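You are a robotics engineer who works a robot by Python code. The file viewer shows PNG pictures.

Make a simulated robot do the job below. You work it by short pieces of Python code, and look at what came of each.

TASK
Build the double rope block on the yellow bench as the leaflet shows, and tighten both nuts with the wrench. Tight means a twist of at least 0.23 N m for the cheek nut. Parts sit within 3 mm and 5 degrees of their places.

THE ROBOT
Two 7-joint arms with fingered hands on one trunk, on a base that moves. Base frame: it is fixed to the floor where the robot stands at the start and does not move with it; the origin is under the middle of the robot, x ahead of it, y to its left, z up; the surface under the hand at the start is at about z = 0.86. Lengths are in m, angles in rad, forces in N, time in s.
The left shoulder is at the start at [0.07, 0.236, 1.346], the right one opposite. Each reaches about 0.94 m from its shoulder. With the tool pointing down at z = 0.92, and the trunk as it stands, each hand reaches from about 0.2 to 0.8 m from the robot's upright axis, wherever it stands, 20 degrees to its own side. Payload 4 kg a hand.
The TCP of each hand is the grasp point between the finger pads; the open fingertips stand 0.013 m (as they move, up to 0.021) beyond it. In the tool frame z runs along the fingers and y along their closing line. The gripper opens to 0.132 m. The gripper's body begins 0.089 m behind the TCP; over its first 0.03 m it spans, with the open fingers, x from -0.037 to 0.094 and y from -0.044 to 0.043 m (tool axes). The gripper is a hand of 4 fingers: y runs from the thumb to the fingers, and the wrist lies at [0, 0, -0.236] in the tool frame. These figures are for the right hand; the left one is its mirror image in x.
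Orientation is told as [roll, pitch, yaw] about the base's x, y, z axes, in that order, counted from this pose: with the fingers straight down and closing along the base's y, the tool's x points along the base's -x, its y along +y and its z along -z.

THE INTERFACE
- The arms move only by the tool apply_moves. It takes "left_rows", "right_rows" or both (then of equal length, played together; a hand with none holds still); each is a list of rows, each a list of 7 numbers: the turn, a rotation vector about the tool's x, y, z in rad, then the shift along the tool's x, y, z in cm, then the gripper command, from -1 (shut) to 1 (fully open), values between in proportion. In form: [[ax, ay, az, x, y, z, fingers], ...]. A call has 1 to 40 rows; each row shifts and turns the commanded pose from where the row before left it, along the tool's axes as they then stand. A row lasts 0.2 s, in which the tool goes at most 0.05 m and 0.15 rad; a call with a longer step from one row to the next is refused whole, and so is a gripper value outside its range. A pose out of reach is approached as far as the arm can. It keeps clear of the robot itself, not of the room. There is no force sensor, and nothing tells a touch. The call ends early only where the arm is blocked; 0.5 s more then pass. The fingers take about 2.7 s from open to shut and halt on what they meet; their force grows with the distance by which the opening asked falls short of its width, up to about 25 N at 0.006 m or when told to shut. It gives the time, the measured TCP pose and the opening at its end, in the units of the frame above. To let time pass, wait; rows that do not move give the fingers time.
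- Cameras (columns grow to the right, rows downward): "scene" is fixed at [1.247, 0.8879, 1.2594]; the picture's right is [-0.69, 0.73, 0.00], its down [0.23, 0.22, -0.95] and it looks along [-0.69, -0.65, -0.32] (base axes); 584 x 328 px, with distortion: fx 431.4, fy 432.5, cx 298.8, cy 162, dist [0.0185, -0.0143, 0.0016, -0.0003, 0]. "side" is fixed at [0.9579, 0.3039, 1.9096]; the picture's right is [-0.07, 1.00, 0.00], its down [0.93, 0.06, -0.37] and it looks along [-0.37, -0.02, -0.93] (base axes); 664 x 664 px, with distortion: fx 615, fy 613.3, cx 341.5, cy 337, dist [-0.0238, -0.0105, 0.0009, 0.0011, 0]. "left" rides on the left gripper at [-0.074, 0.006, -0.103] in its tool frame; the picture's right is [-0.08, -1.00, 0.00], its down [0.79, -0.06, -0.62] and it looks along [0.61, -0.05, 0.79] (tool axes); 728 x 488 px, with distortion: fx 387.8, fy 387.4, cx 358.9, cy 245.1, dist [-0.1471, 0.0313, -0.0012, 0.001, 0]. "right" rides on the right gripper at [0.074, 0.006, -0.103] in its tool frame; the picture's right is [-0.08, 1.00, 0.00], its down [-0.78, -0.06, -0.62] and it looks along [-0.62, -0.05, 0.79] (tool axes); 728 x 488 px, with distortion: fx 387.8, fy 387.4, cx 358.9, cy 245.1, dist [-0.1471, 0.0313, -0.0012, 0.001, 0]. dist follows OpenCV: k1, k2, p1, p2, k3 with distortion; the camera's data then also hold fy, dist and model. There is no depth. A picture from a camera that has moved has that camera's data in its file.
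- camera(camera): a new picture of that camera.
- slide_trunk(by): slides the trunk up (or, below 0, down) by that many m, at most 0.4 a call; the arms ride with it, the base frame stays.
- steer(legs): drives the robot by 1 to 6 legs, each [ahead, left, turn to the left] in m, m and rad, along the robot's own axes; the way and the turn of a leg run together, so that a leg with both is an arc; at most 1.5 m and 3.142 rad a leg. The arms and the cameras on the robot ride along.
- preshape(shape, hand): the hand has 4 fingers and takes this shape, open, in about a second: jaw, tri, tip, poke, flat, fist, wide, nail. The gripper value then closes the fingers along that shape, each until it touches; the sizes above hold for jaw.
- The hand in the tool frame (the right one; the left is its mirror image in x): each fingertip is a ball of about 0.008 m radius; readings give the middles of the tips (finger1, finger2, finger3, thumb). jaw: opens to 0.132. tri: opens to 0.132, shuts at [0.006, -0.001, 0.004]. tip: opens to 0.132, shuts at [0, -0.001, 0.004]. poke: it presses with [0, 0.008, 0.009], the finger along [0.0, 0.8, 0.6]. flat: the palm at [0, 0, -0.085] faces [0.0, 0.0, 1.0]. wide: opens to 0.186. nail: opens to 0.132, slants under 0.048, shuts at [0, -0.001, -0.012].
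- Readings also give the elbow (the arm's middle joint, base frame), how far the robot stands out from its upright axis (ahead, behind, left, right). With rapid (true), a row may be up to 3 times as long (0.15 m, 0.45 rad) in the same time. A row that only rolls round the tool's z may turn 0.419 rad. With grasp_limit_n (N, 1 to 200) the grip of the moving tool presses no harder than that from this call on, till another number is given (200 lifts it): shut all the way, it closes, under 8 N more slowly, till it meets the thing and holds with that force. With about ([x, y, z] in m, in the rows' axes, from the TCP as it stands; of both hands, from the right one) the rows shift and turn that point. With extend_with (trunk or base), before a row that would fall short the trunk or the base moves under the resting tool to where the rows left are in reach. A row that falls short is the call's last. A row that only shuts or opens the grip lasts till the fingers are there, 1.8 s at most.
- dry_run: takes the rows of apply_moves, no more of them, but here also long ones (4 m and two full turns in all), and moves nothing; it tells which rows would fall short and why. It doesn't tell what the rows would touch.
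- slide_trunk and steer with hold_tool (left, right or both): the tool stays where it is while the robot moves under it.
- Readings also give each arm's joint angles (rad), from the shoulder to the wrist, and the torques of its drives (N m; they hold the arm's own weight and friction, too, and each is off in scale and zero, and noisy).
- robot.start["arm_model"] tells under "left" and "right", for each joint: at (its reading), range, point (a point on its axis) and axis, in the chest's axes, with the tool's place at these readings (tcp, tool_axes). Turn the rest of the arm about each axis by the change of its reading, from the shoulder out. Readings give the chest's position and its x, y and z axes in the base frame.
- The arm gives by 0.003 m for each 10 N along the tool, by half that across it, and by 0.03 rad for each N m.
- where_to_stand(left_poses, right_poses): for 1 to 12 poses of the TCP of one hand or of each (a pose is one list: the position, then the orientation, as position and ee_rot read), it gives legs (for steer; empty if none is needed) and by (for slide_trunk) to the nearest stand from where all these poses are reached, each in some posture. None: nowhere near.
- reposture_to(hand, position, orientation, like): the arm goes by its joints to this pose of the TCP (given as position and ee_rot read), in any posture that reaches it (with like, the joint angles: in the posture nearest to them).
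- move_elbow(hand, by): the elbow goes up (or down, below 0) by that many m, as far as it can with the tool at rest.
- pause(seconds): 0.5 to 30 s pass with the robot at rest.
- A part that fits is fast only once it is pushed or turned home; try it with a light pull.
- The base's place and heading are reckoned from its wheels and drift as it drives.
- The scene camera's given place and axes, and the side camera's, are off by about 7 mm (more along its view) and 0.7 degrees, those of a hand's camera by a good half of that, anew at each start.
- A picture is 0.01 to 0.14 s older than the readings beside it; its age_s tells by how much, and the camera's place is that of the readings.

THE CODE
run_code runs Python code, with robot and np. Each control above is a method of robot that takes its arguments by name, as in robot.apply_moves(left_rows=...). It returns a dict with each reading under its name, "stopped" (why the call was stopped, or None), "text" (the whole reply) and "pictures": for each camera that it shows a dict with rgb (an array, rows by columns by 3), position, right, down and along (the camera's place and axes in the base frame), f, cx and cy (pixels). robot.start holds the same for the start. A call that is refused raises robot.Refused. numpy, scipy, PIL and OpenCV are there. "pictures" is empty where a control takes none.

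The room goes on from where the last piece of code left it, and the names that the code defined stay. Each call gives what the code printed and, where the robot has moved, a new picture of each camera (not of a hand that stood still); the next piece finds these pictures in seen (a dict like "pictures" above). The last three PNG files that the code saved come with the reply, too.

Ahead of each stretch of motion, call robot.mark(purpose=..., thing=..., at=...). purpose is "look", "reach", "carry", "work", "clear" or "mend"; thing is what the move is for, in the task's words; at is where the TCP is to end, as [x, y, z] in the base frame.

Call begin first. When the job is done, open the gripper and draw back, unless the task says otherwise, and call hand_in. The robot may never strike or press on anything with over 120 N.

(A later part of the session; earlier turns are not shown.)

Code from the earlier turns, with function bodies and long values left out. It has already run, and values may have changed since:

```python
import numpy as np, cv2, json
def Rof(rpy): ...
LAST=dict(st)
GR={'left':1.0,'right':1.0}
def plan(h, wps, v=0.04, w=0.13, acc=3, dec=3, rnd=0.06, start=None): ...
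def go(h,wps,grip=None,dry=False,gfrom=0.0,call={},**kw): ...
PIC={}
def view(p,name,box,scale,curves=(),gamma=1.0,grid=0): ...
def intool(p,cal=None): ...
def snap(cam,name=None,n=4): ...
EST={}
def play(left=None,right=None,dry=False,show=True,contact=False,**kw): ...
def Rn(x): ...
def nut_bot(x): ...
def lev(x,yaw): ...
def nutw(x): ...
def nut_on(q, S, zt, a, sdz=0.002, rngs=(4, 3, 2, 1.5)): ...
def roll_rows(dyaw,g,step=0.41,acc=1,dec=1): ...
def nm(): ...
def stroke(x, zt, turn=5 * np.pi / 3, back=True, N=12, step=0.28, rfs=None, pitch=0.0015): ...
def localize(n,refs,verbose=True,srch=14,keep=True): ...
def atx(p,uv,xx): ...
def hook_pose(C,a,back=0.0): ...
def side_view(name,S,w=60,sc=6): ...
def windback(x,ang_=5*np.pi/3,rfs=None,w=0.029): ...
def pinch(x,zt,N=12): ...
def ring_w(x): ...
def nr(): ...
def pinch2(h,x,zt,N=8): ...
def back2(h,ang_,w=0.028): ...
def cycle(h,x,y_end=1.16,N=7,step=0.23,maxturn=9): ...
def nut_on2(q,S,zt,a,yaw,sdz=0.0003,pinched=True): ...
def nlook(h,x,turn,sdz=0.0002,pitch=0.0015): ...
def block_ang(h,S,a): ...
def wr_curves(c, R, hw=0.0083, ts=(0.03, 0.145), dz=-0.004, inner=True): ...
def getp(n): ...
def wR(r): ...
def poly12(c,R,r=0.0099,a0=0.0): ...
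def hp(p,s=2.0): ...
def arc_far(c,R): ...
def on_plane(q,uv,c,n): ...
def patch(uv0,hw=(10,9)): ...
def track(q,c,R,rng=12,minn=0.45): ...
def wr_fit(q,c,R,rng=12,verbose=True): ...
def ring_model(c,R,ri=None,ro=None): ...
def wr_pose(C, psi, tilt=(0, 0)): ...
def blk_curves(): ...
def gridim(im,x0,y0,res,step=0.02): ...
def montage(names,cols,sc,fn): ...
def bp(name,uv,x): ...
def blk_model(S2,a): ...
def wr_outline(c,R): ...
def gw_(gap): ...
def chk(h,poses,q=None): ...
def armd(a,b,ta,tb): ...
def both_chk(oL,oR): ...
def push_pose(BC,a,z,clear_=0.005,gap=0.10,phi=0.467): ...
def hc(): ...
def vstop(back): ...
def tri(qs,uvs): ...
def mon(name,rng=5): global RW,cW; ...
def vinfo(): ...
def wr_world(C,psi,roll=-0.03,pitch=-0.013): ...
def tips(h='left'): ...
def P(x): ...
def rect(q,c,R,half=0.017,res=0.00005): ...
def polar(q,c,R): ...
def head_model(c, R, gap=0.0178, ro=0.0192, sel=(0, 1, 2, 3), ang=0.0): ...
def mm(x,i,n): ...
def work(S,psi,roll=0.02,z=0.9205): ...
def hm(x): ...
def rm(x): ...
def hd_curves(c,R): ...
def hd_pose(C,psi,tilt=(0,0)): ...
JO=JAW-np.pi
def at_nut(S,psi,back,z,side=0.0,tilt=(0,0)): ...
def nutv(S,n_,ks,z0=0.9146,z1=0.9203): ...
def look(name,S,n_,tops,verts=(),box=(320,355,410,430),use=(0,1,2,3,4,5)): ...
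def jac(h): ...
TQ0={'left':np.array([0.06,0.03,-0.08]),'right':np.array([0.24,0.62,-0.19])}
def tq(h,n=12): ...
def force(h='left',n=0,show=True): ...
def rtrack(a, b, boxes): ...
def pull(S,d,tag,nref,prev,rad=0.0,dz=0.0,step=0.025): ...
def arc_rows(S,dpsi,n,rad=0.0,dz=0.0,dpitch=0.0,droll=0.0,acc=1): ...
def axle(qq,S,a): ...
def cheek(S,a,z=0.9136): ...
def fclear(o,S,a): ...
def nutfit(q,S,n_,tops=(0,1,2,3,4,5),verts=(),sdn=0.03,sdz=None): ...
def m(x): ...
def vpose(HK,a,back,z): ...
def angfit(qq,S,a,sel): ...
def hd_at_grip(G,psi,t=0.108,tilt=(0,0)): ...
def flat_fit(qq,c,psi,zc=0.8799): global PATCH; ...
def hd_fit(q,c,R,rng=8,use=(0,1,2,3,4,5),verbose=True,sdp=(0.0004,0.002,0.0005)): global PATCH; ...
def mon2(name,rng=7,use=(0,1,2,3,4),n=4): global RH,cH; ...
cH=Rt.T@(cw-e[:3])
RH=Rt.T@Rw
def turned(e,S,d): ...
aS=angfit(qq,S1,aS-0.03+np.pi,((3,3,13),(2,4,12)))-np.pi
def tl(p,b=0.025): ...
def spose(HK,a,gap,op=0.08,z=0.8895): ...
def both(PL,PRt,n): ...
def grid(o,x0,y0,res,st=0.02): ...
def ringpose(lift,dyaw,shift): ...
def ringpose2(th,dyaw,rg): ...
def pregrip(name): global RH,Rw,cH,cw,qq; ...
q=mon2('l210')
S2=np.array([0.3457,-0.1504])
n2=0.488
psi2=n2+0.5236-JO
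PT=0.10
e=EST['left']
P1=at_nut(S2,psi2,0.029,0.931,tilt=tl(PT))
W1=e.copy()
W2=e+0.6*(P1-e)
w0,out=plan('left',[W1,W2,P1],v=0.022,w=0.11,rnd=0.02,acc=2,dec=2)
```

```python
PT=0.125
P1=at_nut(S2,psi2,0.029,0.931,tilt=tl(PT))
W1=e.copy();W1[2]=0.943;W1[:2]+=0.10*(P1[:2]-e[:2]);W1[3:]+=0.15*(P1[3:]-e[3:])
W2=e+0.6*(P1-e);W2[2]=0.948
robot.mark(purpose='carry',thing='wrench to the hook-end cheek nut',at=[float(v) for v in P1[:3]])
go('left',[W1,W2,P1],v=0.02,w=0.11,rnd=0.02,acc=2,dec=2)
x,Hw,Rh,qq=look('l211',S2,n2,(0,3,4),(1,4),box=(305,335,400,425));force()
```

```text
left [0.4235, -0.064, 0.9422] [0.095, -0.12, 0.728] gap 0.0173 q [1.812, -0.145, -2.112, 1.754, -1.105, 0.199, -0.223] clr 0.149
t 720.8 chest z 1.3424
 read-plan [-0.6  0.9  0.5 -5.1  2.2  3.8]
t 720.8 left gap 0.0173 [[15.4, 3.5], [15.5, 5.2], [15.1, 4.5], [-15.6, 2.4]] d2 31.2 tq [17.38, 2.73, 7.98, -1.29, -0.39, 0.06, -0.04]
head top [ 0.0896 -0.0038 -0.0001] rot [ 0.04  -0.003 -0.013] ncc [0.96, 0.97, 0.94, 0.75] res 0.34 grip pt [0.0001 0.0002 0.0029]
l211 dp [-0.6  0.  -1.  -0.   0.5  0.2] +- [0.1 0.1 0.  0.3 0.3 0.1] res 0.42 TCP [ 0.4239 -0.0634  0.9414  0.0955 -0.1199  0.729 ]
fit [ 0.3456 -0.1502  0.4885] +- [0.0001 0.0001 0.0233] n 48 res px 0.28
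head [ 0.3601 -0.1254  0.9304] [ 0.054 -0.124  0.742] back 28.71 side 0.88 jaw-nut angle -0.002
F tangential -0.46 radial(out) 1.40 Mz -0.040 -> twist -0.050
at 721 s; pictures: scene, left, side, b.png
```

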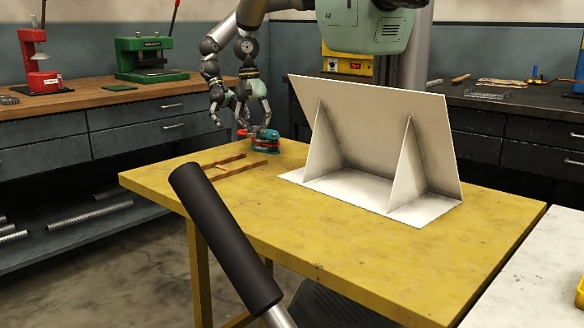

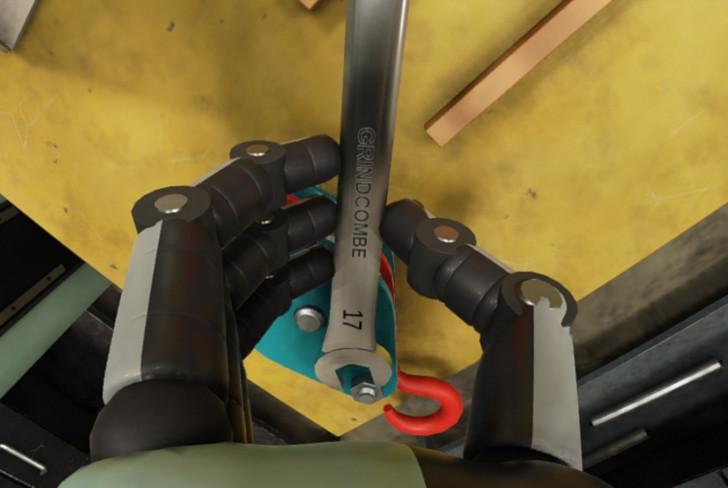

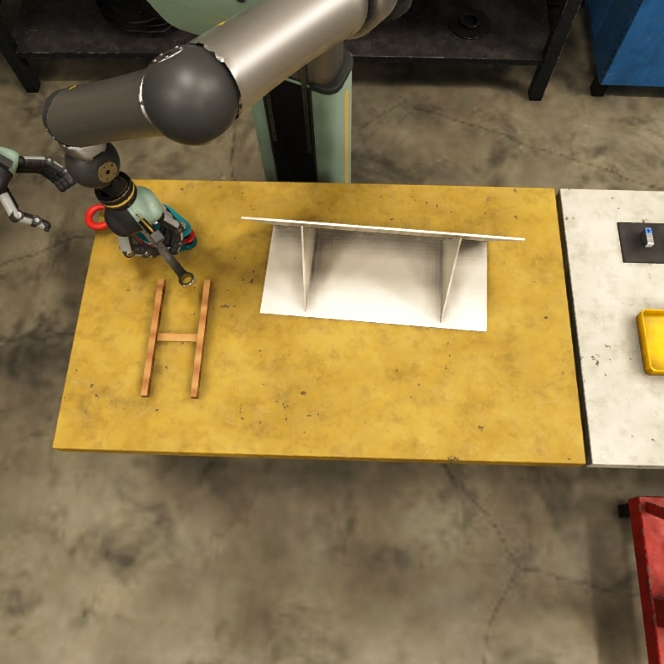

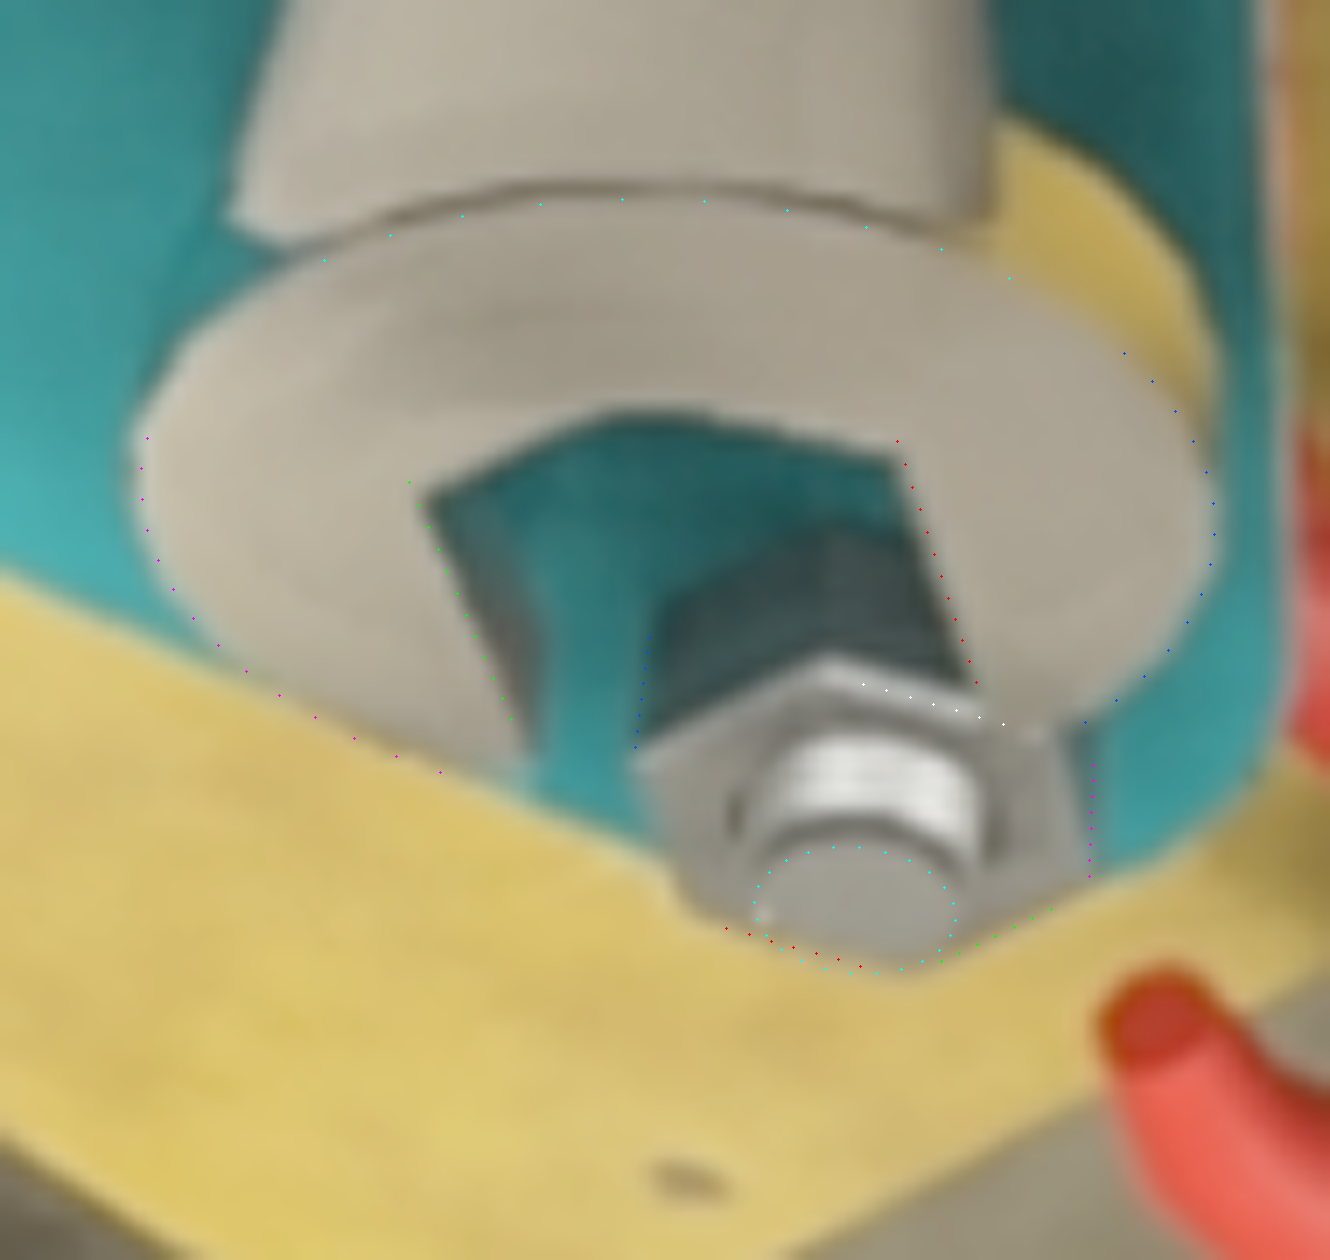

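```python
S2=x[:2].copy()
P2=at_nut(S2,psi2,0.0205,0.9238,tilt=tl(PT));print(P2.round(4),fclear(P2,S2,aS))
go('left',[P2],v=0.006,acc=1,dec=1)
x,Hw,Rh,qq=look('l212',S2,n2,(0,3,4),(1,4),box=(305,335,400,425));force()
snap('right','r112');view(PIC['r112'],'a.png',(280,250,430,340),9,gamma=0.7,grid=10);
```

```text
[ 0.4204 -0.0709  0.9345  0.1003 -0.1163  0.7269] 6.8
left [0.4201, -0.0701, 0.9345] [0.103, -0.118, 0.728] gap 0.0173 q [1.792, -0.171, -2.119, 1.712, -1.105, 0.209, -0.234] clr 0.155
t 721.7 chest z 1.3424
 read-plan [ 0.7  1.8  0.   2.7 -1.7  3.8]
t 721.7 left gap 0.0173 [[15.4, 3.5], [15.5, 5.2], [15.1, 4.5], [-15.6, 2.4]] d2 31.2 tq [17.55, 2.58, 7.74, -0.83, -0.22, -0.01, -0.03]
head top [ 0.0896 -0.0036 -0.0002] rot [ 0.038 -0.001 -0.01 ] ncc [0.96, 0.97, 0.94, 0.7] res 0.32 grip pt [0.0001 0.0002 0.003 ]
l212 dp [ 0.1 -0.6 -0.5  1.2  0.4 -0.2] +- [0.1 0.1 0.  0.3 0.3 0.1] res 0.43 TCP [ 0.4215 -0.0702  0.9341  0.1057 -0.1194  0.7296]
fit [ 0.3457 -0.15    0.4796] +- [0.0001 0.0001 0.0274] n 38 res px 0.17
head [ 0.3576 -0.1321  0.9232] [ 0.067 -0.122  0.74 ] back 21.49 side -0.54 jaw-nut angle 0.005
F tangential -0.05 radial(out) 0.93 Mz -0.050 -> twist -0.006
at 722 s; pictures: scene, left, side, b.png, a.png
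```

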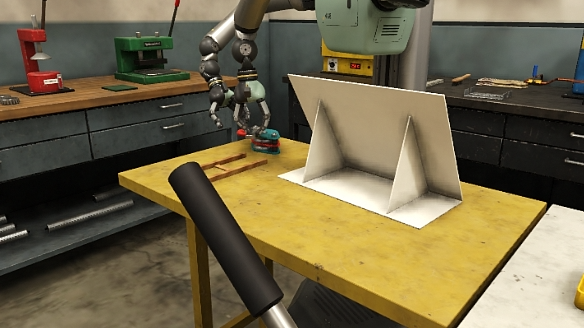

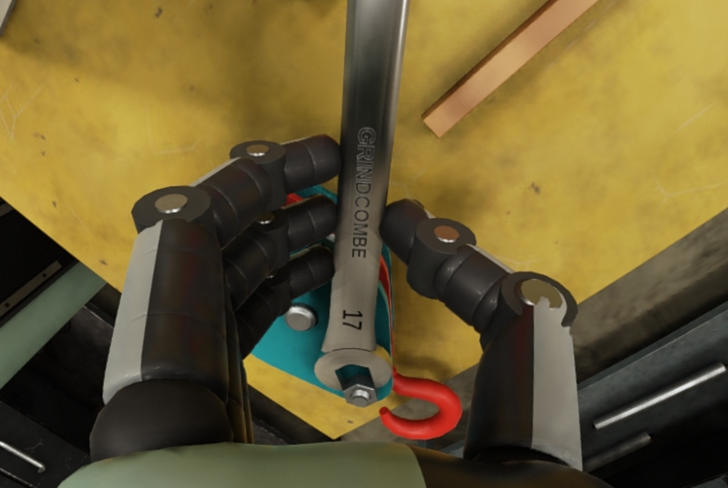

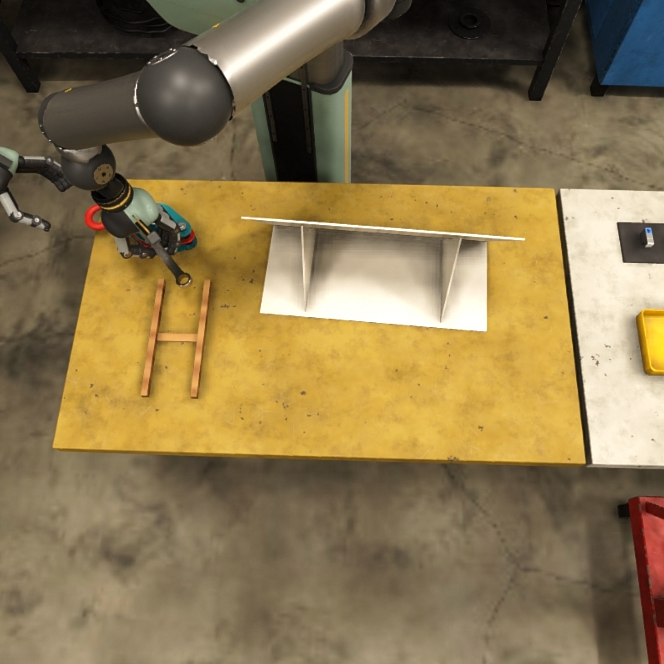

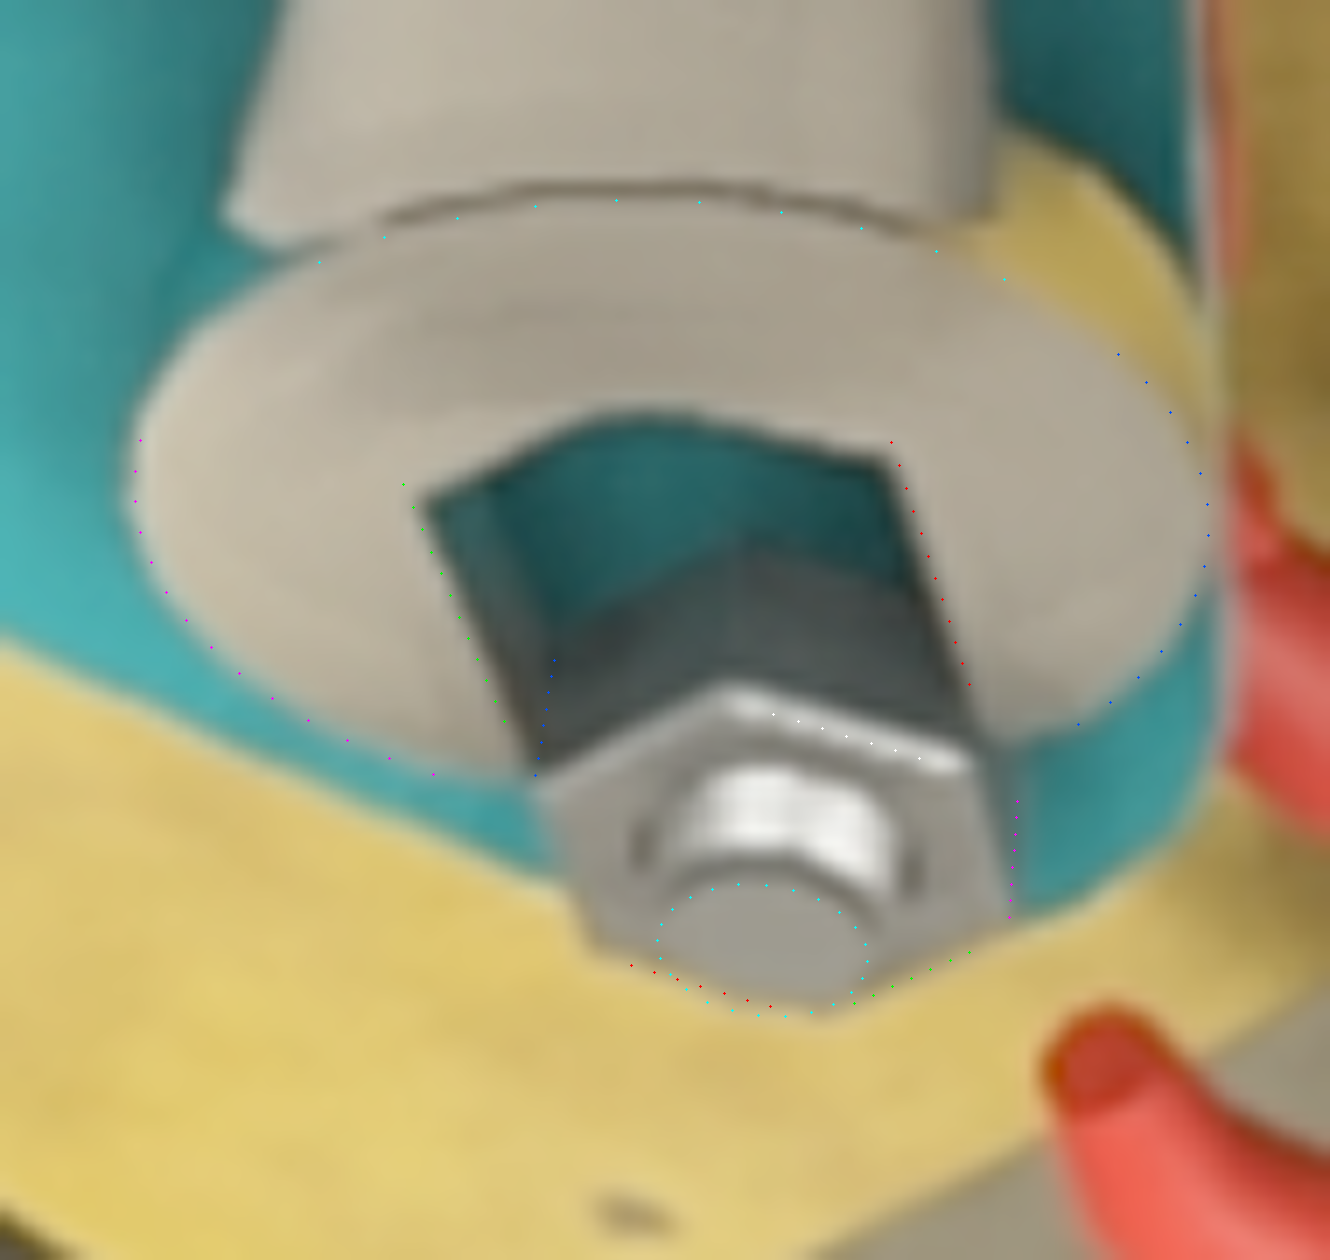

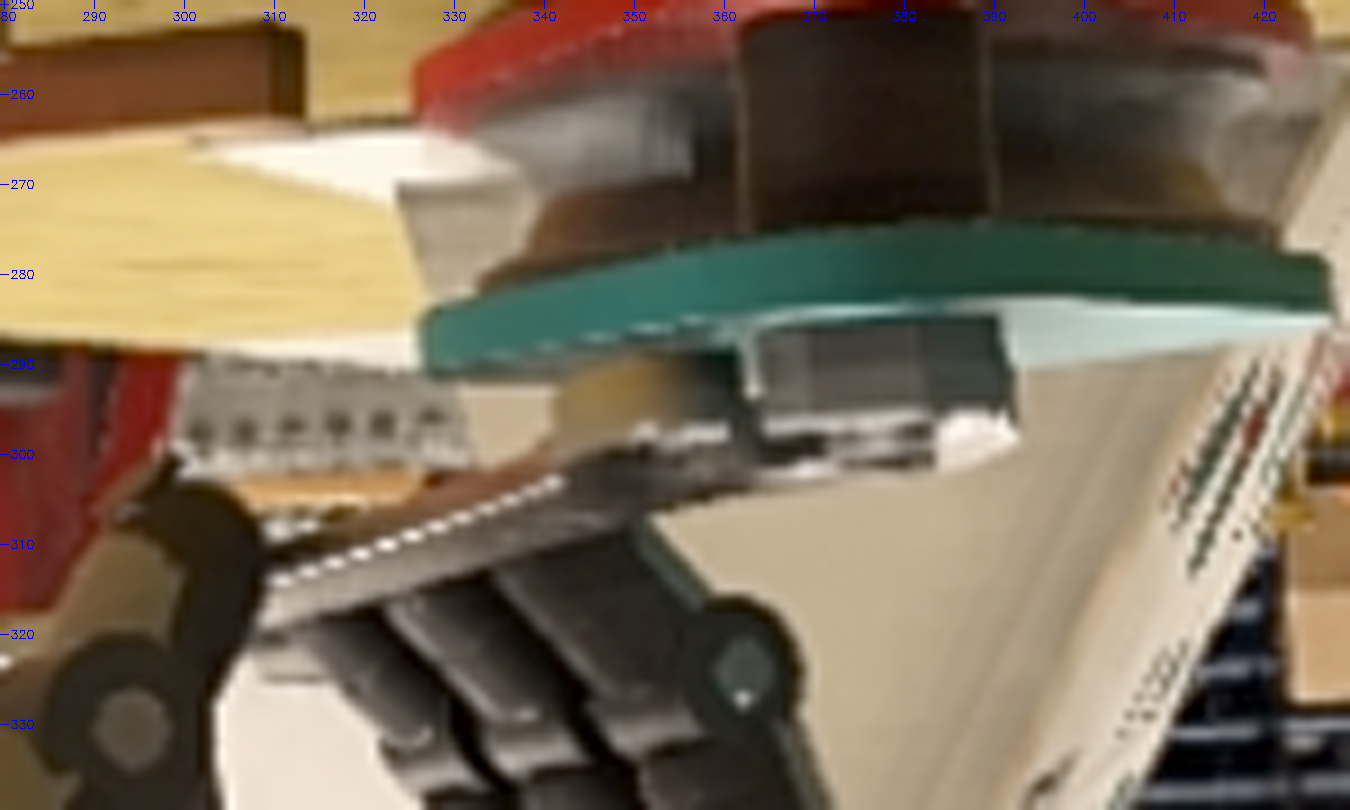

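```python
S2=x[:2].copy();e=EST['left'].copy();a=0.74+JO
tg=e.copy();tg[:2]+=-0.0098*np.array([np.cos(a),np.sin(a)])+0.0004*np.array([-np.sin(a),np.cos(a)]);tg[2]-=0.0002
go('left',[tg],v=0.005,acc=1,dec=1,call=dict(contact=True))
x,Hw,Rh,qq=look('l213',S2,n2,(0,3,4),(),box=(305,335,400,425));force();print(fclear(EST['left'],S2,aS))
```

```text
left [0.4146, -0.0791, 0.9336] [0.103, -0.118, 0.728] gap 0.0173 q [1.785, -0.195, -2.114, 1.689, -1.11, 0.216, -0.229] clr 0.163
t 722.7 chest z 1.3424
 read-plan [-0.4  0.1 -0.3 -2.7  1.4  1.1]
t 722.7 left gap 0.0173 [[15.4, 3.5], [15.5, 5.2], [15.1, 4.5], [-15.6, 2.4]] d2 31.2 tq [17.35, 2.49, 7.83, -1.35, -0.34, 0.19, -0.11]
head top [ 0.0895 -0.0037 -0.0001] rot [ 0.032 -0.004 -0.011] ncc [0.96, 0.97, 0.94, 0.74] res 0.24 grip pt [0.0001 0.0002 0.0029]
l213 dp [-0.3 -0.1 -0.5  1.1  1.  -0.1] +- [0.1 0.1 0.  0.3 0.3 0.1] res 0.41 TCP [ 0.416  -0.0785  0.9334  0.1051 -0.119   0.7296]
fit [ 0.3458 -0.1501  0.4893] +- [0.0001 0.0001 0.0262] n 35 res px 0.05
head [ 0.3522 -0.1404  0.9224] [ 0.071 -0.124  0.741] back 11.6 side -0.28 jaw-nut angle -0.004
F tangential -0.97 radial(out) 1.12 Mz 0.030 -> twist -0.105
5.7
at 723 s; pictures: scene, left, side, b.png
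```

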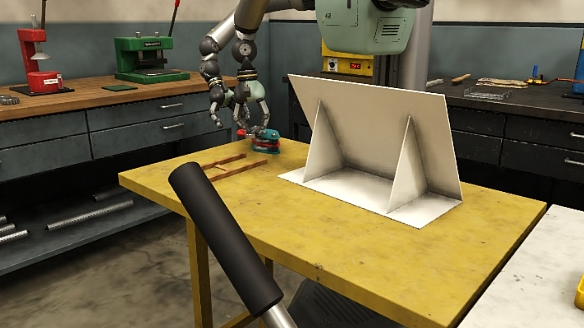

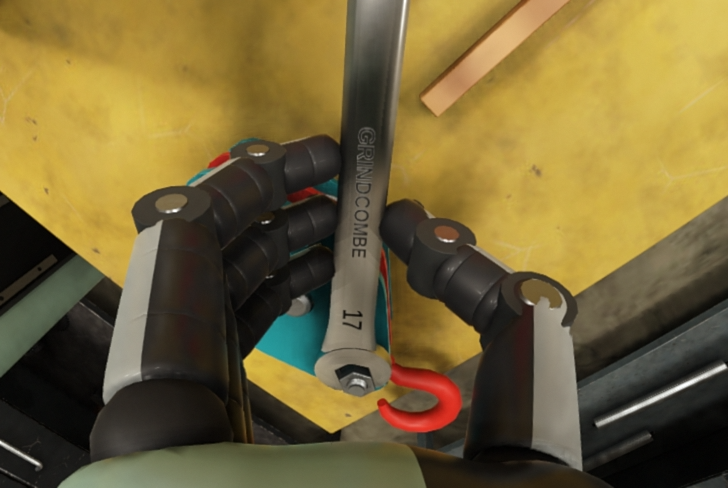

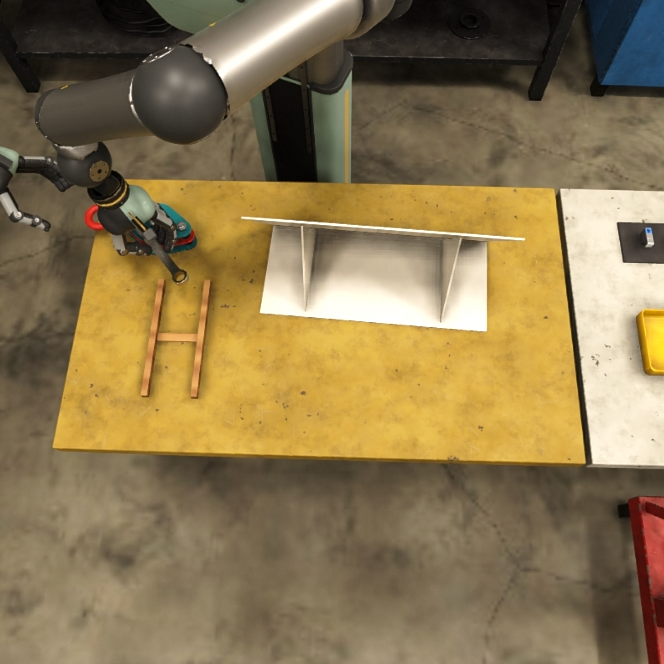

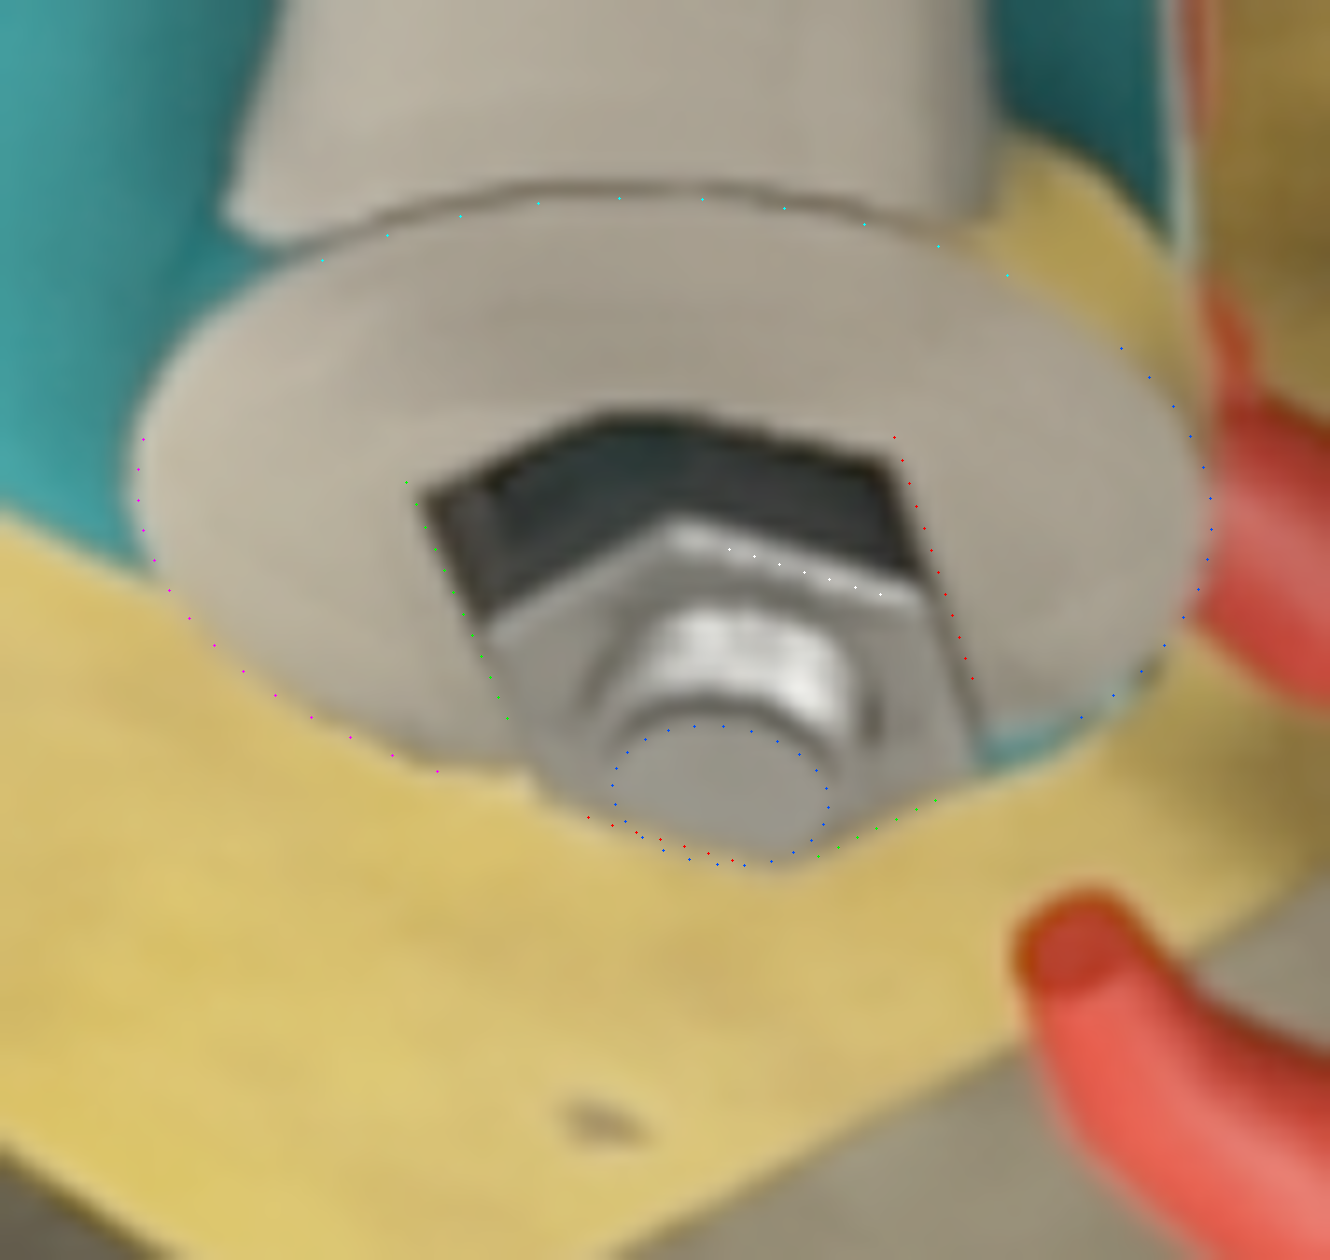

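```python
S2=x[:2].copy();e=EST['left'].copy();a=0.741+JO
tg=e.copy();tg[:2]+=-0.0078*np.array([np.cos(a),np.sin(a)])+0.0001*np.array([-np.sin(a),np.cos(a)]);tg[2]+=0.0004
robot.mark(purpose='work',thing='hook-end cheek nut with the wrench',at=[float(v) for v in tg[:3]])
go('left',[tg],v=0.004,acc=1,dec=1,call=dict(contact=True))
x,Hw,Rh,qq=look('l214',S2,n2,(0,3,4),(),box=(305,335,400,425));force();print(fclear(EST['left'],S2,aS))
snap('right','r113');view(PIC['r113'],'a.png',(280,190,450,340),8,gamma=0.7,grid=10);
```

```text
left [0.4115, -0.0866, 0.9346] [0.103, -0.118, 0.728] gap 0.017 q [1.791, -0.22, -2.115, 1.674, -1.101, 0.229, -0.218] clr 0.169
t 723.7 chest z 1.3427
 read-plan [ 0.8 -0.6  0.8 -2.1  1.   1. ]
t 723.7 left gap 0.017 [[15.4, 3.5], [13.0, 3.8], [15.1, 4.5], [-16.8, 2.7]] d2 29.8 tq [17.25, 2.49, 7.59, -1.36, -0.21, 0.03, -0.1]
head top [ 0.0895 -0.0039  0.0004] rot [ 0.015 -0.009 -0.007] ncc [0.97, 0.97, 0.94, 0.78] res 0.25 grip pt [-0.     -0.0003  0.0028]
l214 dp [-0.6  0.2 -0.3  1.3  1.2  0.3] +- [0.1 0.1 0.  0.4 0.3 0.1] res 0.43 TCP [ 0.4116 -0.0852  0.9347  0.1054 -0.1197  0.7301]
fit [ 0.346  -0.15    0.4905] +- [0.0001 0.0001 0.0276] n 35 res px 0.28
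head [ 0.3481 -0.1473  0.9233] [ 0.089 -0.13   0.737] back 3.47 side -0.31 jaw-nut angle -0.009
F tangential -0.20 radial(out) 0.86 Mz 0.020 -> twist -0.021
7.1
at 724 s; pictures: scene, left, side, b.png, a.png
```

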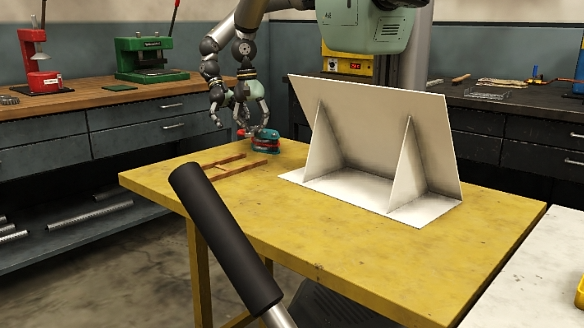

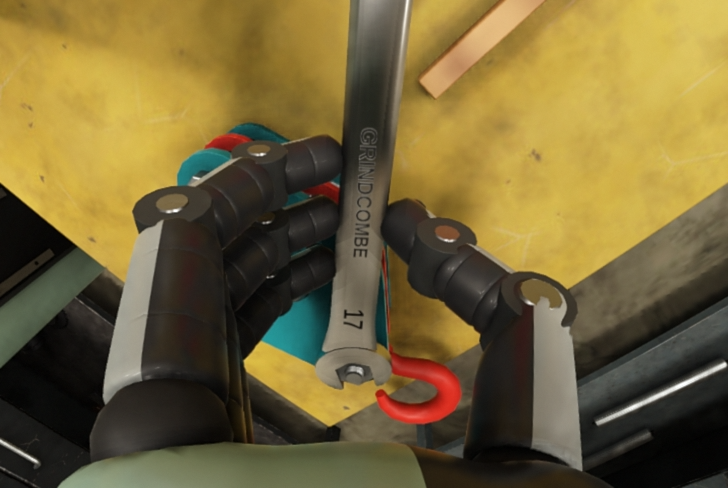

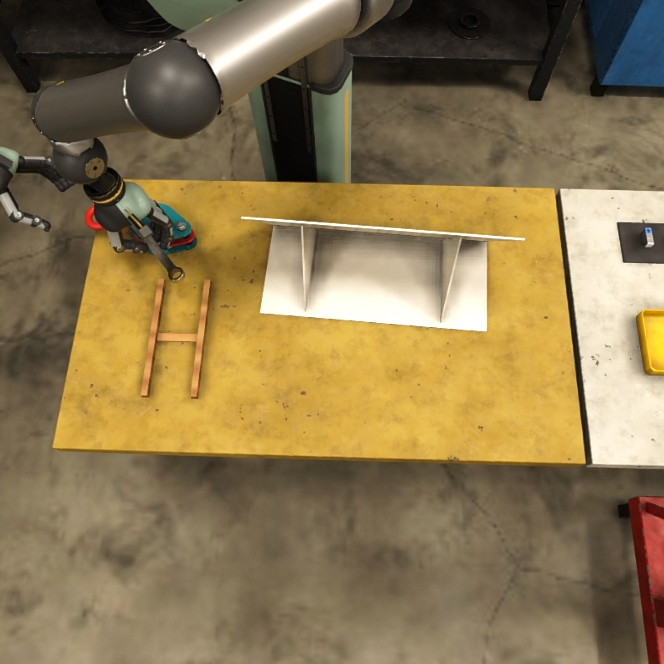

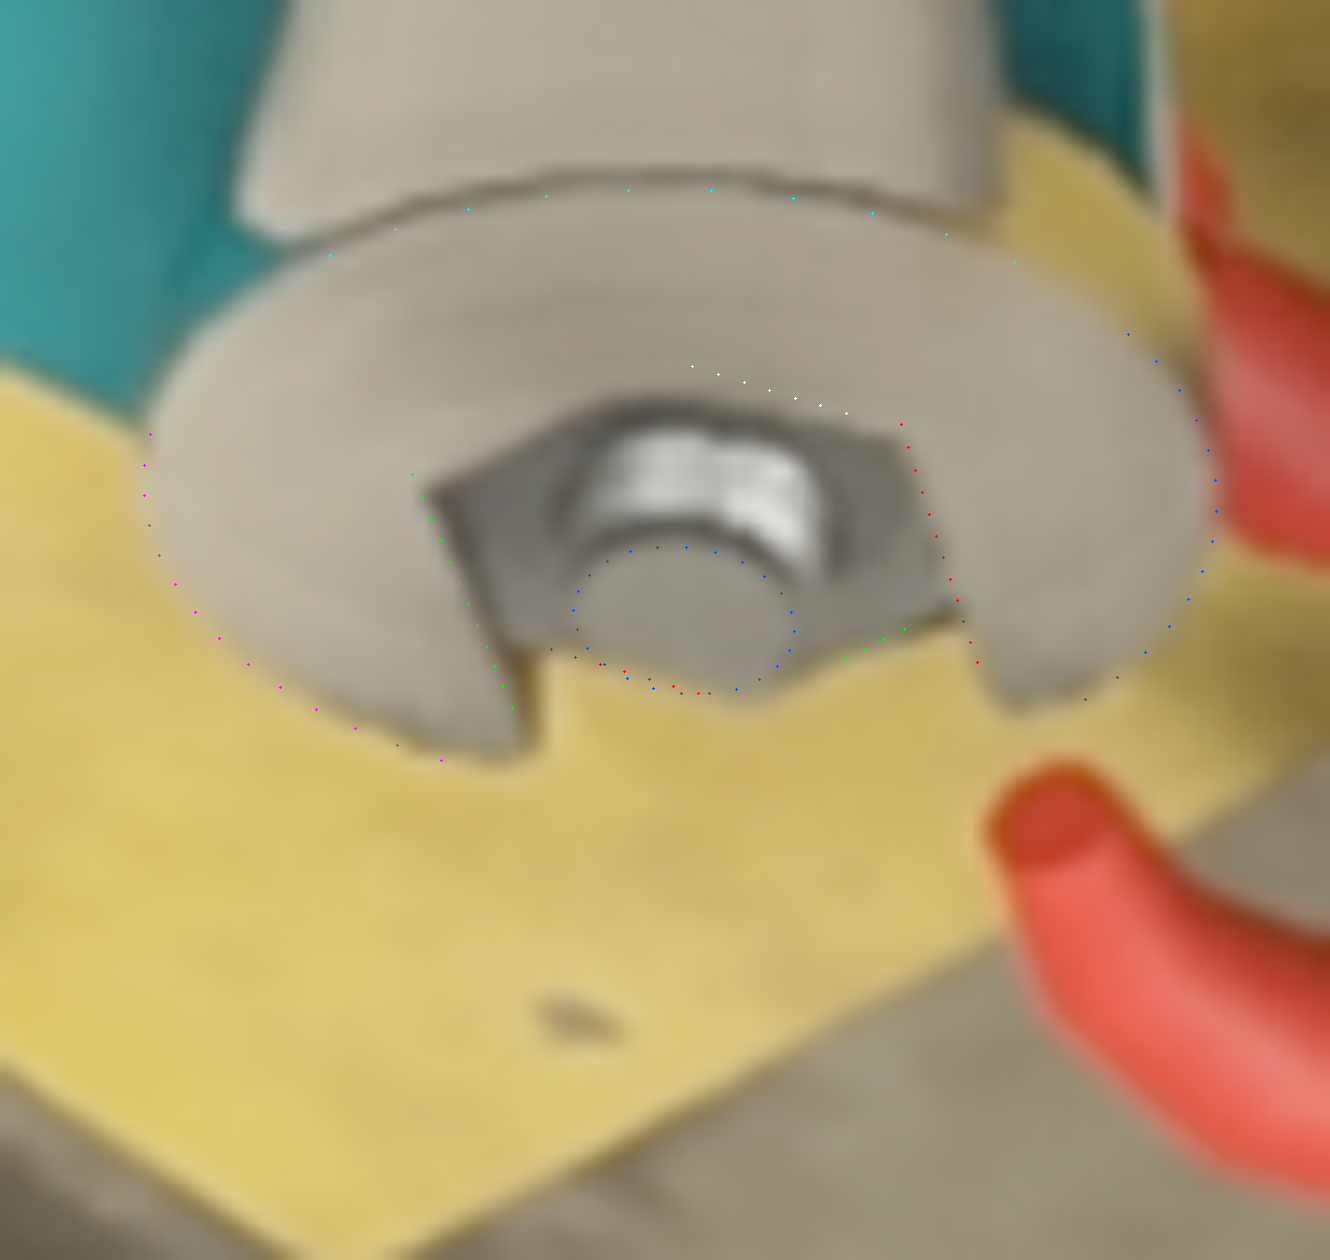

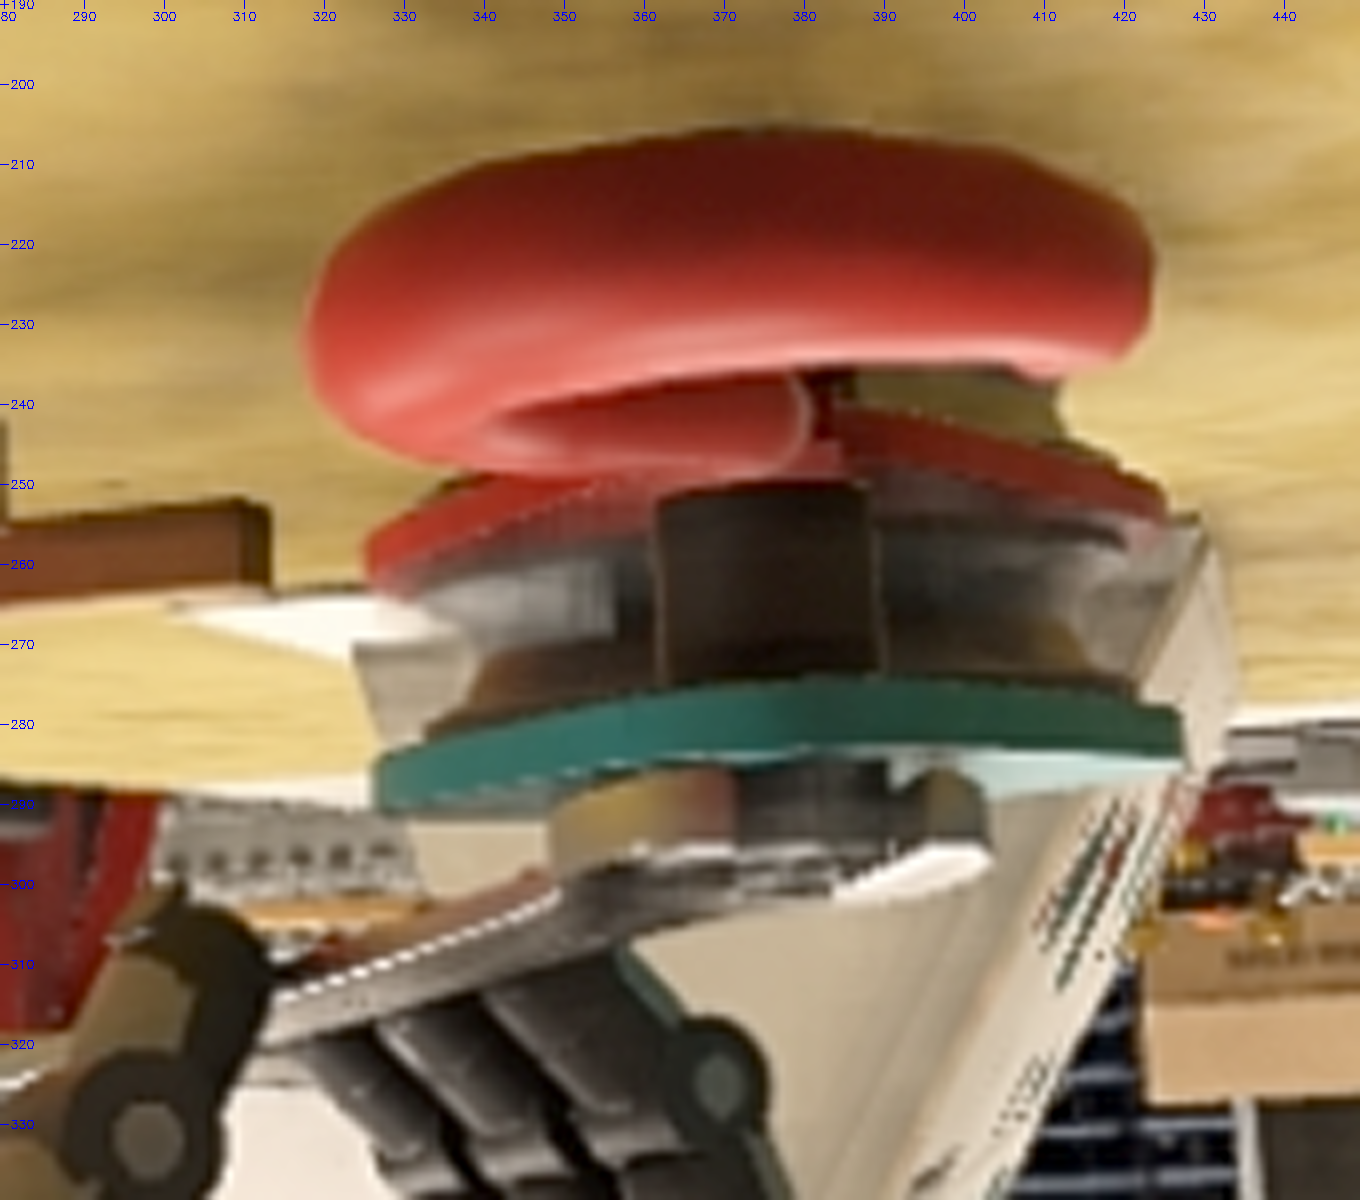

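```python
S2=np.array([0.3459,-0.1501])
def twist(S):
    F=force(show=False);e=EST['left'];a=e[5];ft=F@[np.sin(a),-np.cos(a)]+0.45;fr=F@[np.cos(a),np.sin(a)]-1.05
    mz=-(LAST['left_joint torques'][6]-TQ0['left'][2]);lev=np.linalg.norm(e[:2]-S)
    print('Ft %.2f Fr %.2f Mz %.2f twist %.3f'%(ft,fr,mz,ft*lev+mz))
L=arc_rows(S2,-0.22,5,dz=-0.0005,droll=-0.02)
play(left=L,contact=True)
x,Hw,Rh,qq=look('l215',S2,n2-0.15,(3,4),(),box=(305,335,400,425));twist(x[:2])
a_=angfit(qq,x[:2],aS-0.10,((2,2,8),(3,1,10)))
view(qq,'a.png',(230,120,480,440),4,cheek(x[:2],a_),gamma=0.7)
snap('right','r114');view(PIC['r114'],'c.png',(280,190,480,340),7,gamma=0.7,grid=10);
```

```text
left [0.4227, -0.1003, 0.9346] [0.083, -0.115, 0.509] gap 0.0166 q [1.778, -0.236, -2.112, 1.634, -1.114, 0.188, -0.457] clr 0.185
t 725.0 chest z 1.3439
 read-plan [-0.5  1.8  0.4 -2.4  4.7  1.5]
t 725.0 left gap 0.0166 [[15.9, 4.4], [14.9, 4.8], [15.1, 4.5], [-15.7, 3.4]] d2 30.6 tq [18.26, 2.42, 8.38, -2.68, 0.49, -0.75, -0.15]
head top [ 0.0891 -0.0068 -0.0004] rot [ 0.028 -0.001 -0.051] ncc [0.97, 0.96, 0.87, 0.52] res 0.29 grip pt [-0.0001  0.0007  0.0029]
l215 dp [-0.2 -0.4 -1.  -0.2 -1.1 -0.1] +- [0.1 0.1 0.  0.3 0.3 0.1] res 0.48 TCP [ 0.4231 -0.0998  0.9337  0.0833 -0.1164  0.5105]
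fit [ 0.3466 -0.1504  0.3412] +- [0.0002 0.0004 0.0289] n 17 res px 0.2
head [ 0.3492 -0.149   0.9231] [ 0.049 -0.121  0.562] back 2.78 side -1.03 jaw-nut angle -0.034
Ft 4.03 Fr -0.85 Mz 0.07 twist 0.440
fit [1.2717] +- [0.0037] n 3 res px 0.16
at 725 s; pictures: scene, left, side, b.png, a.png, c.png
```

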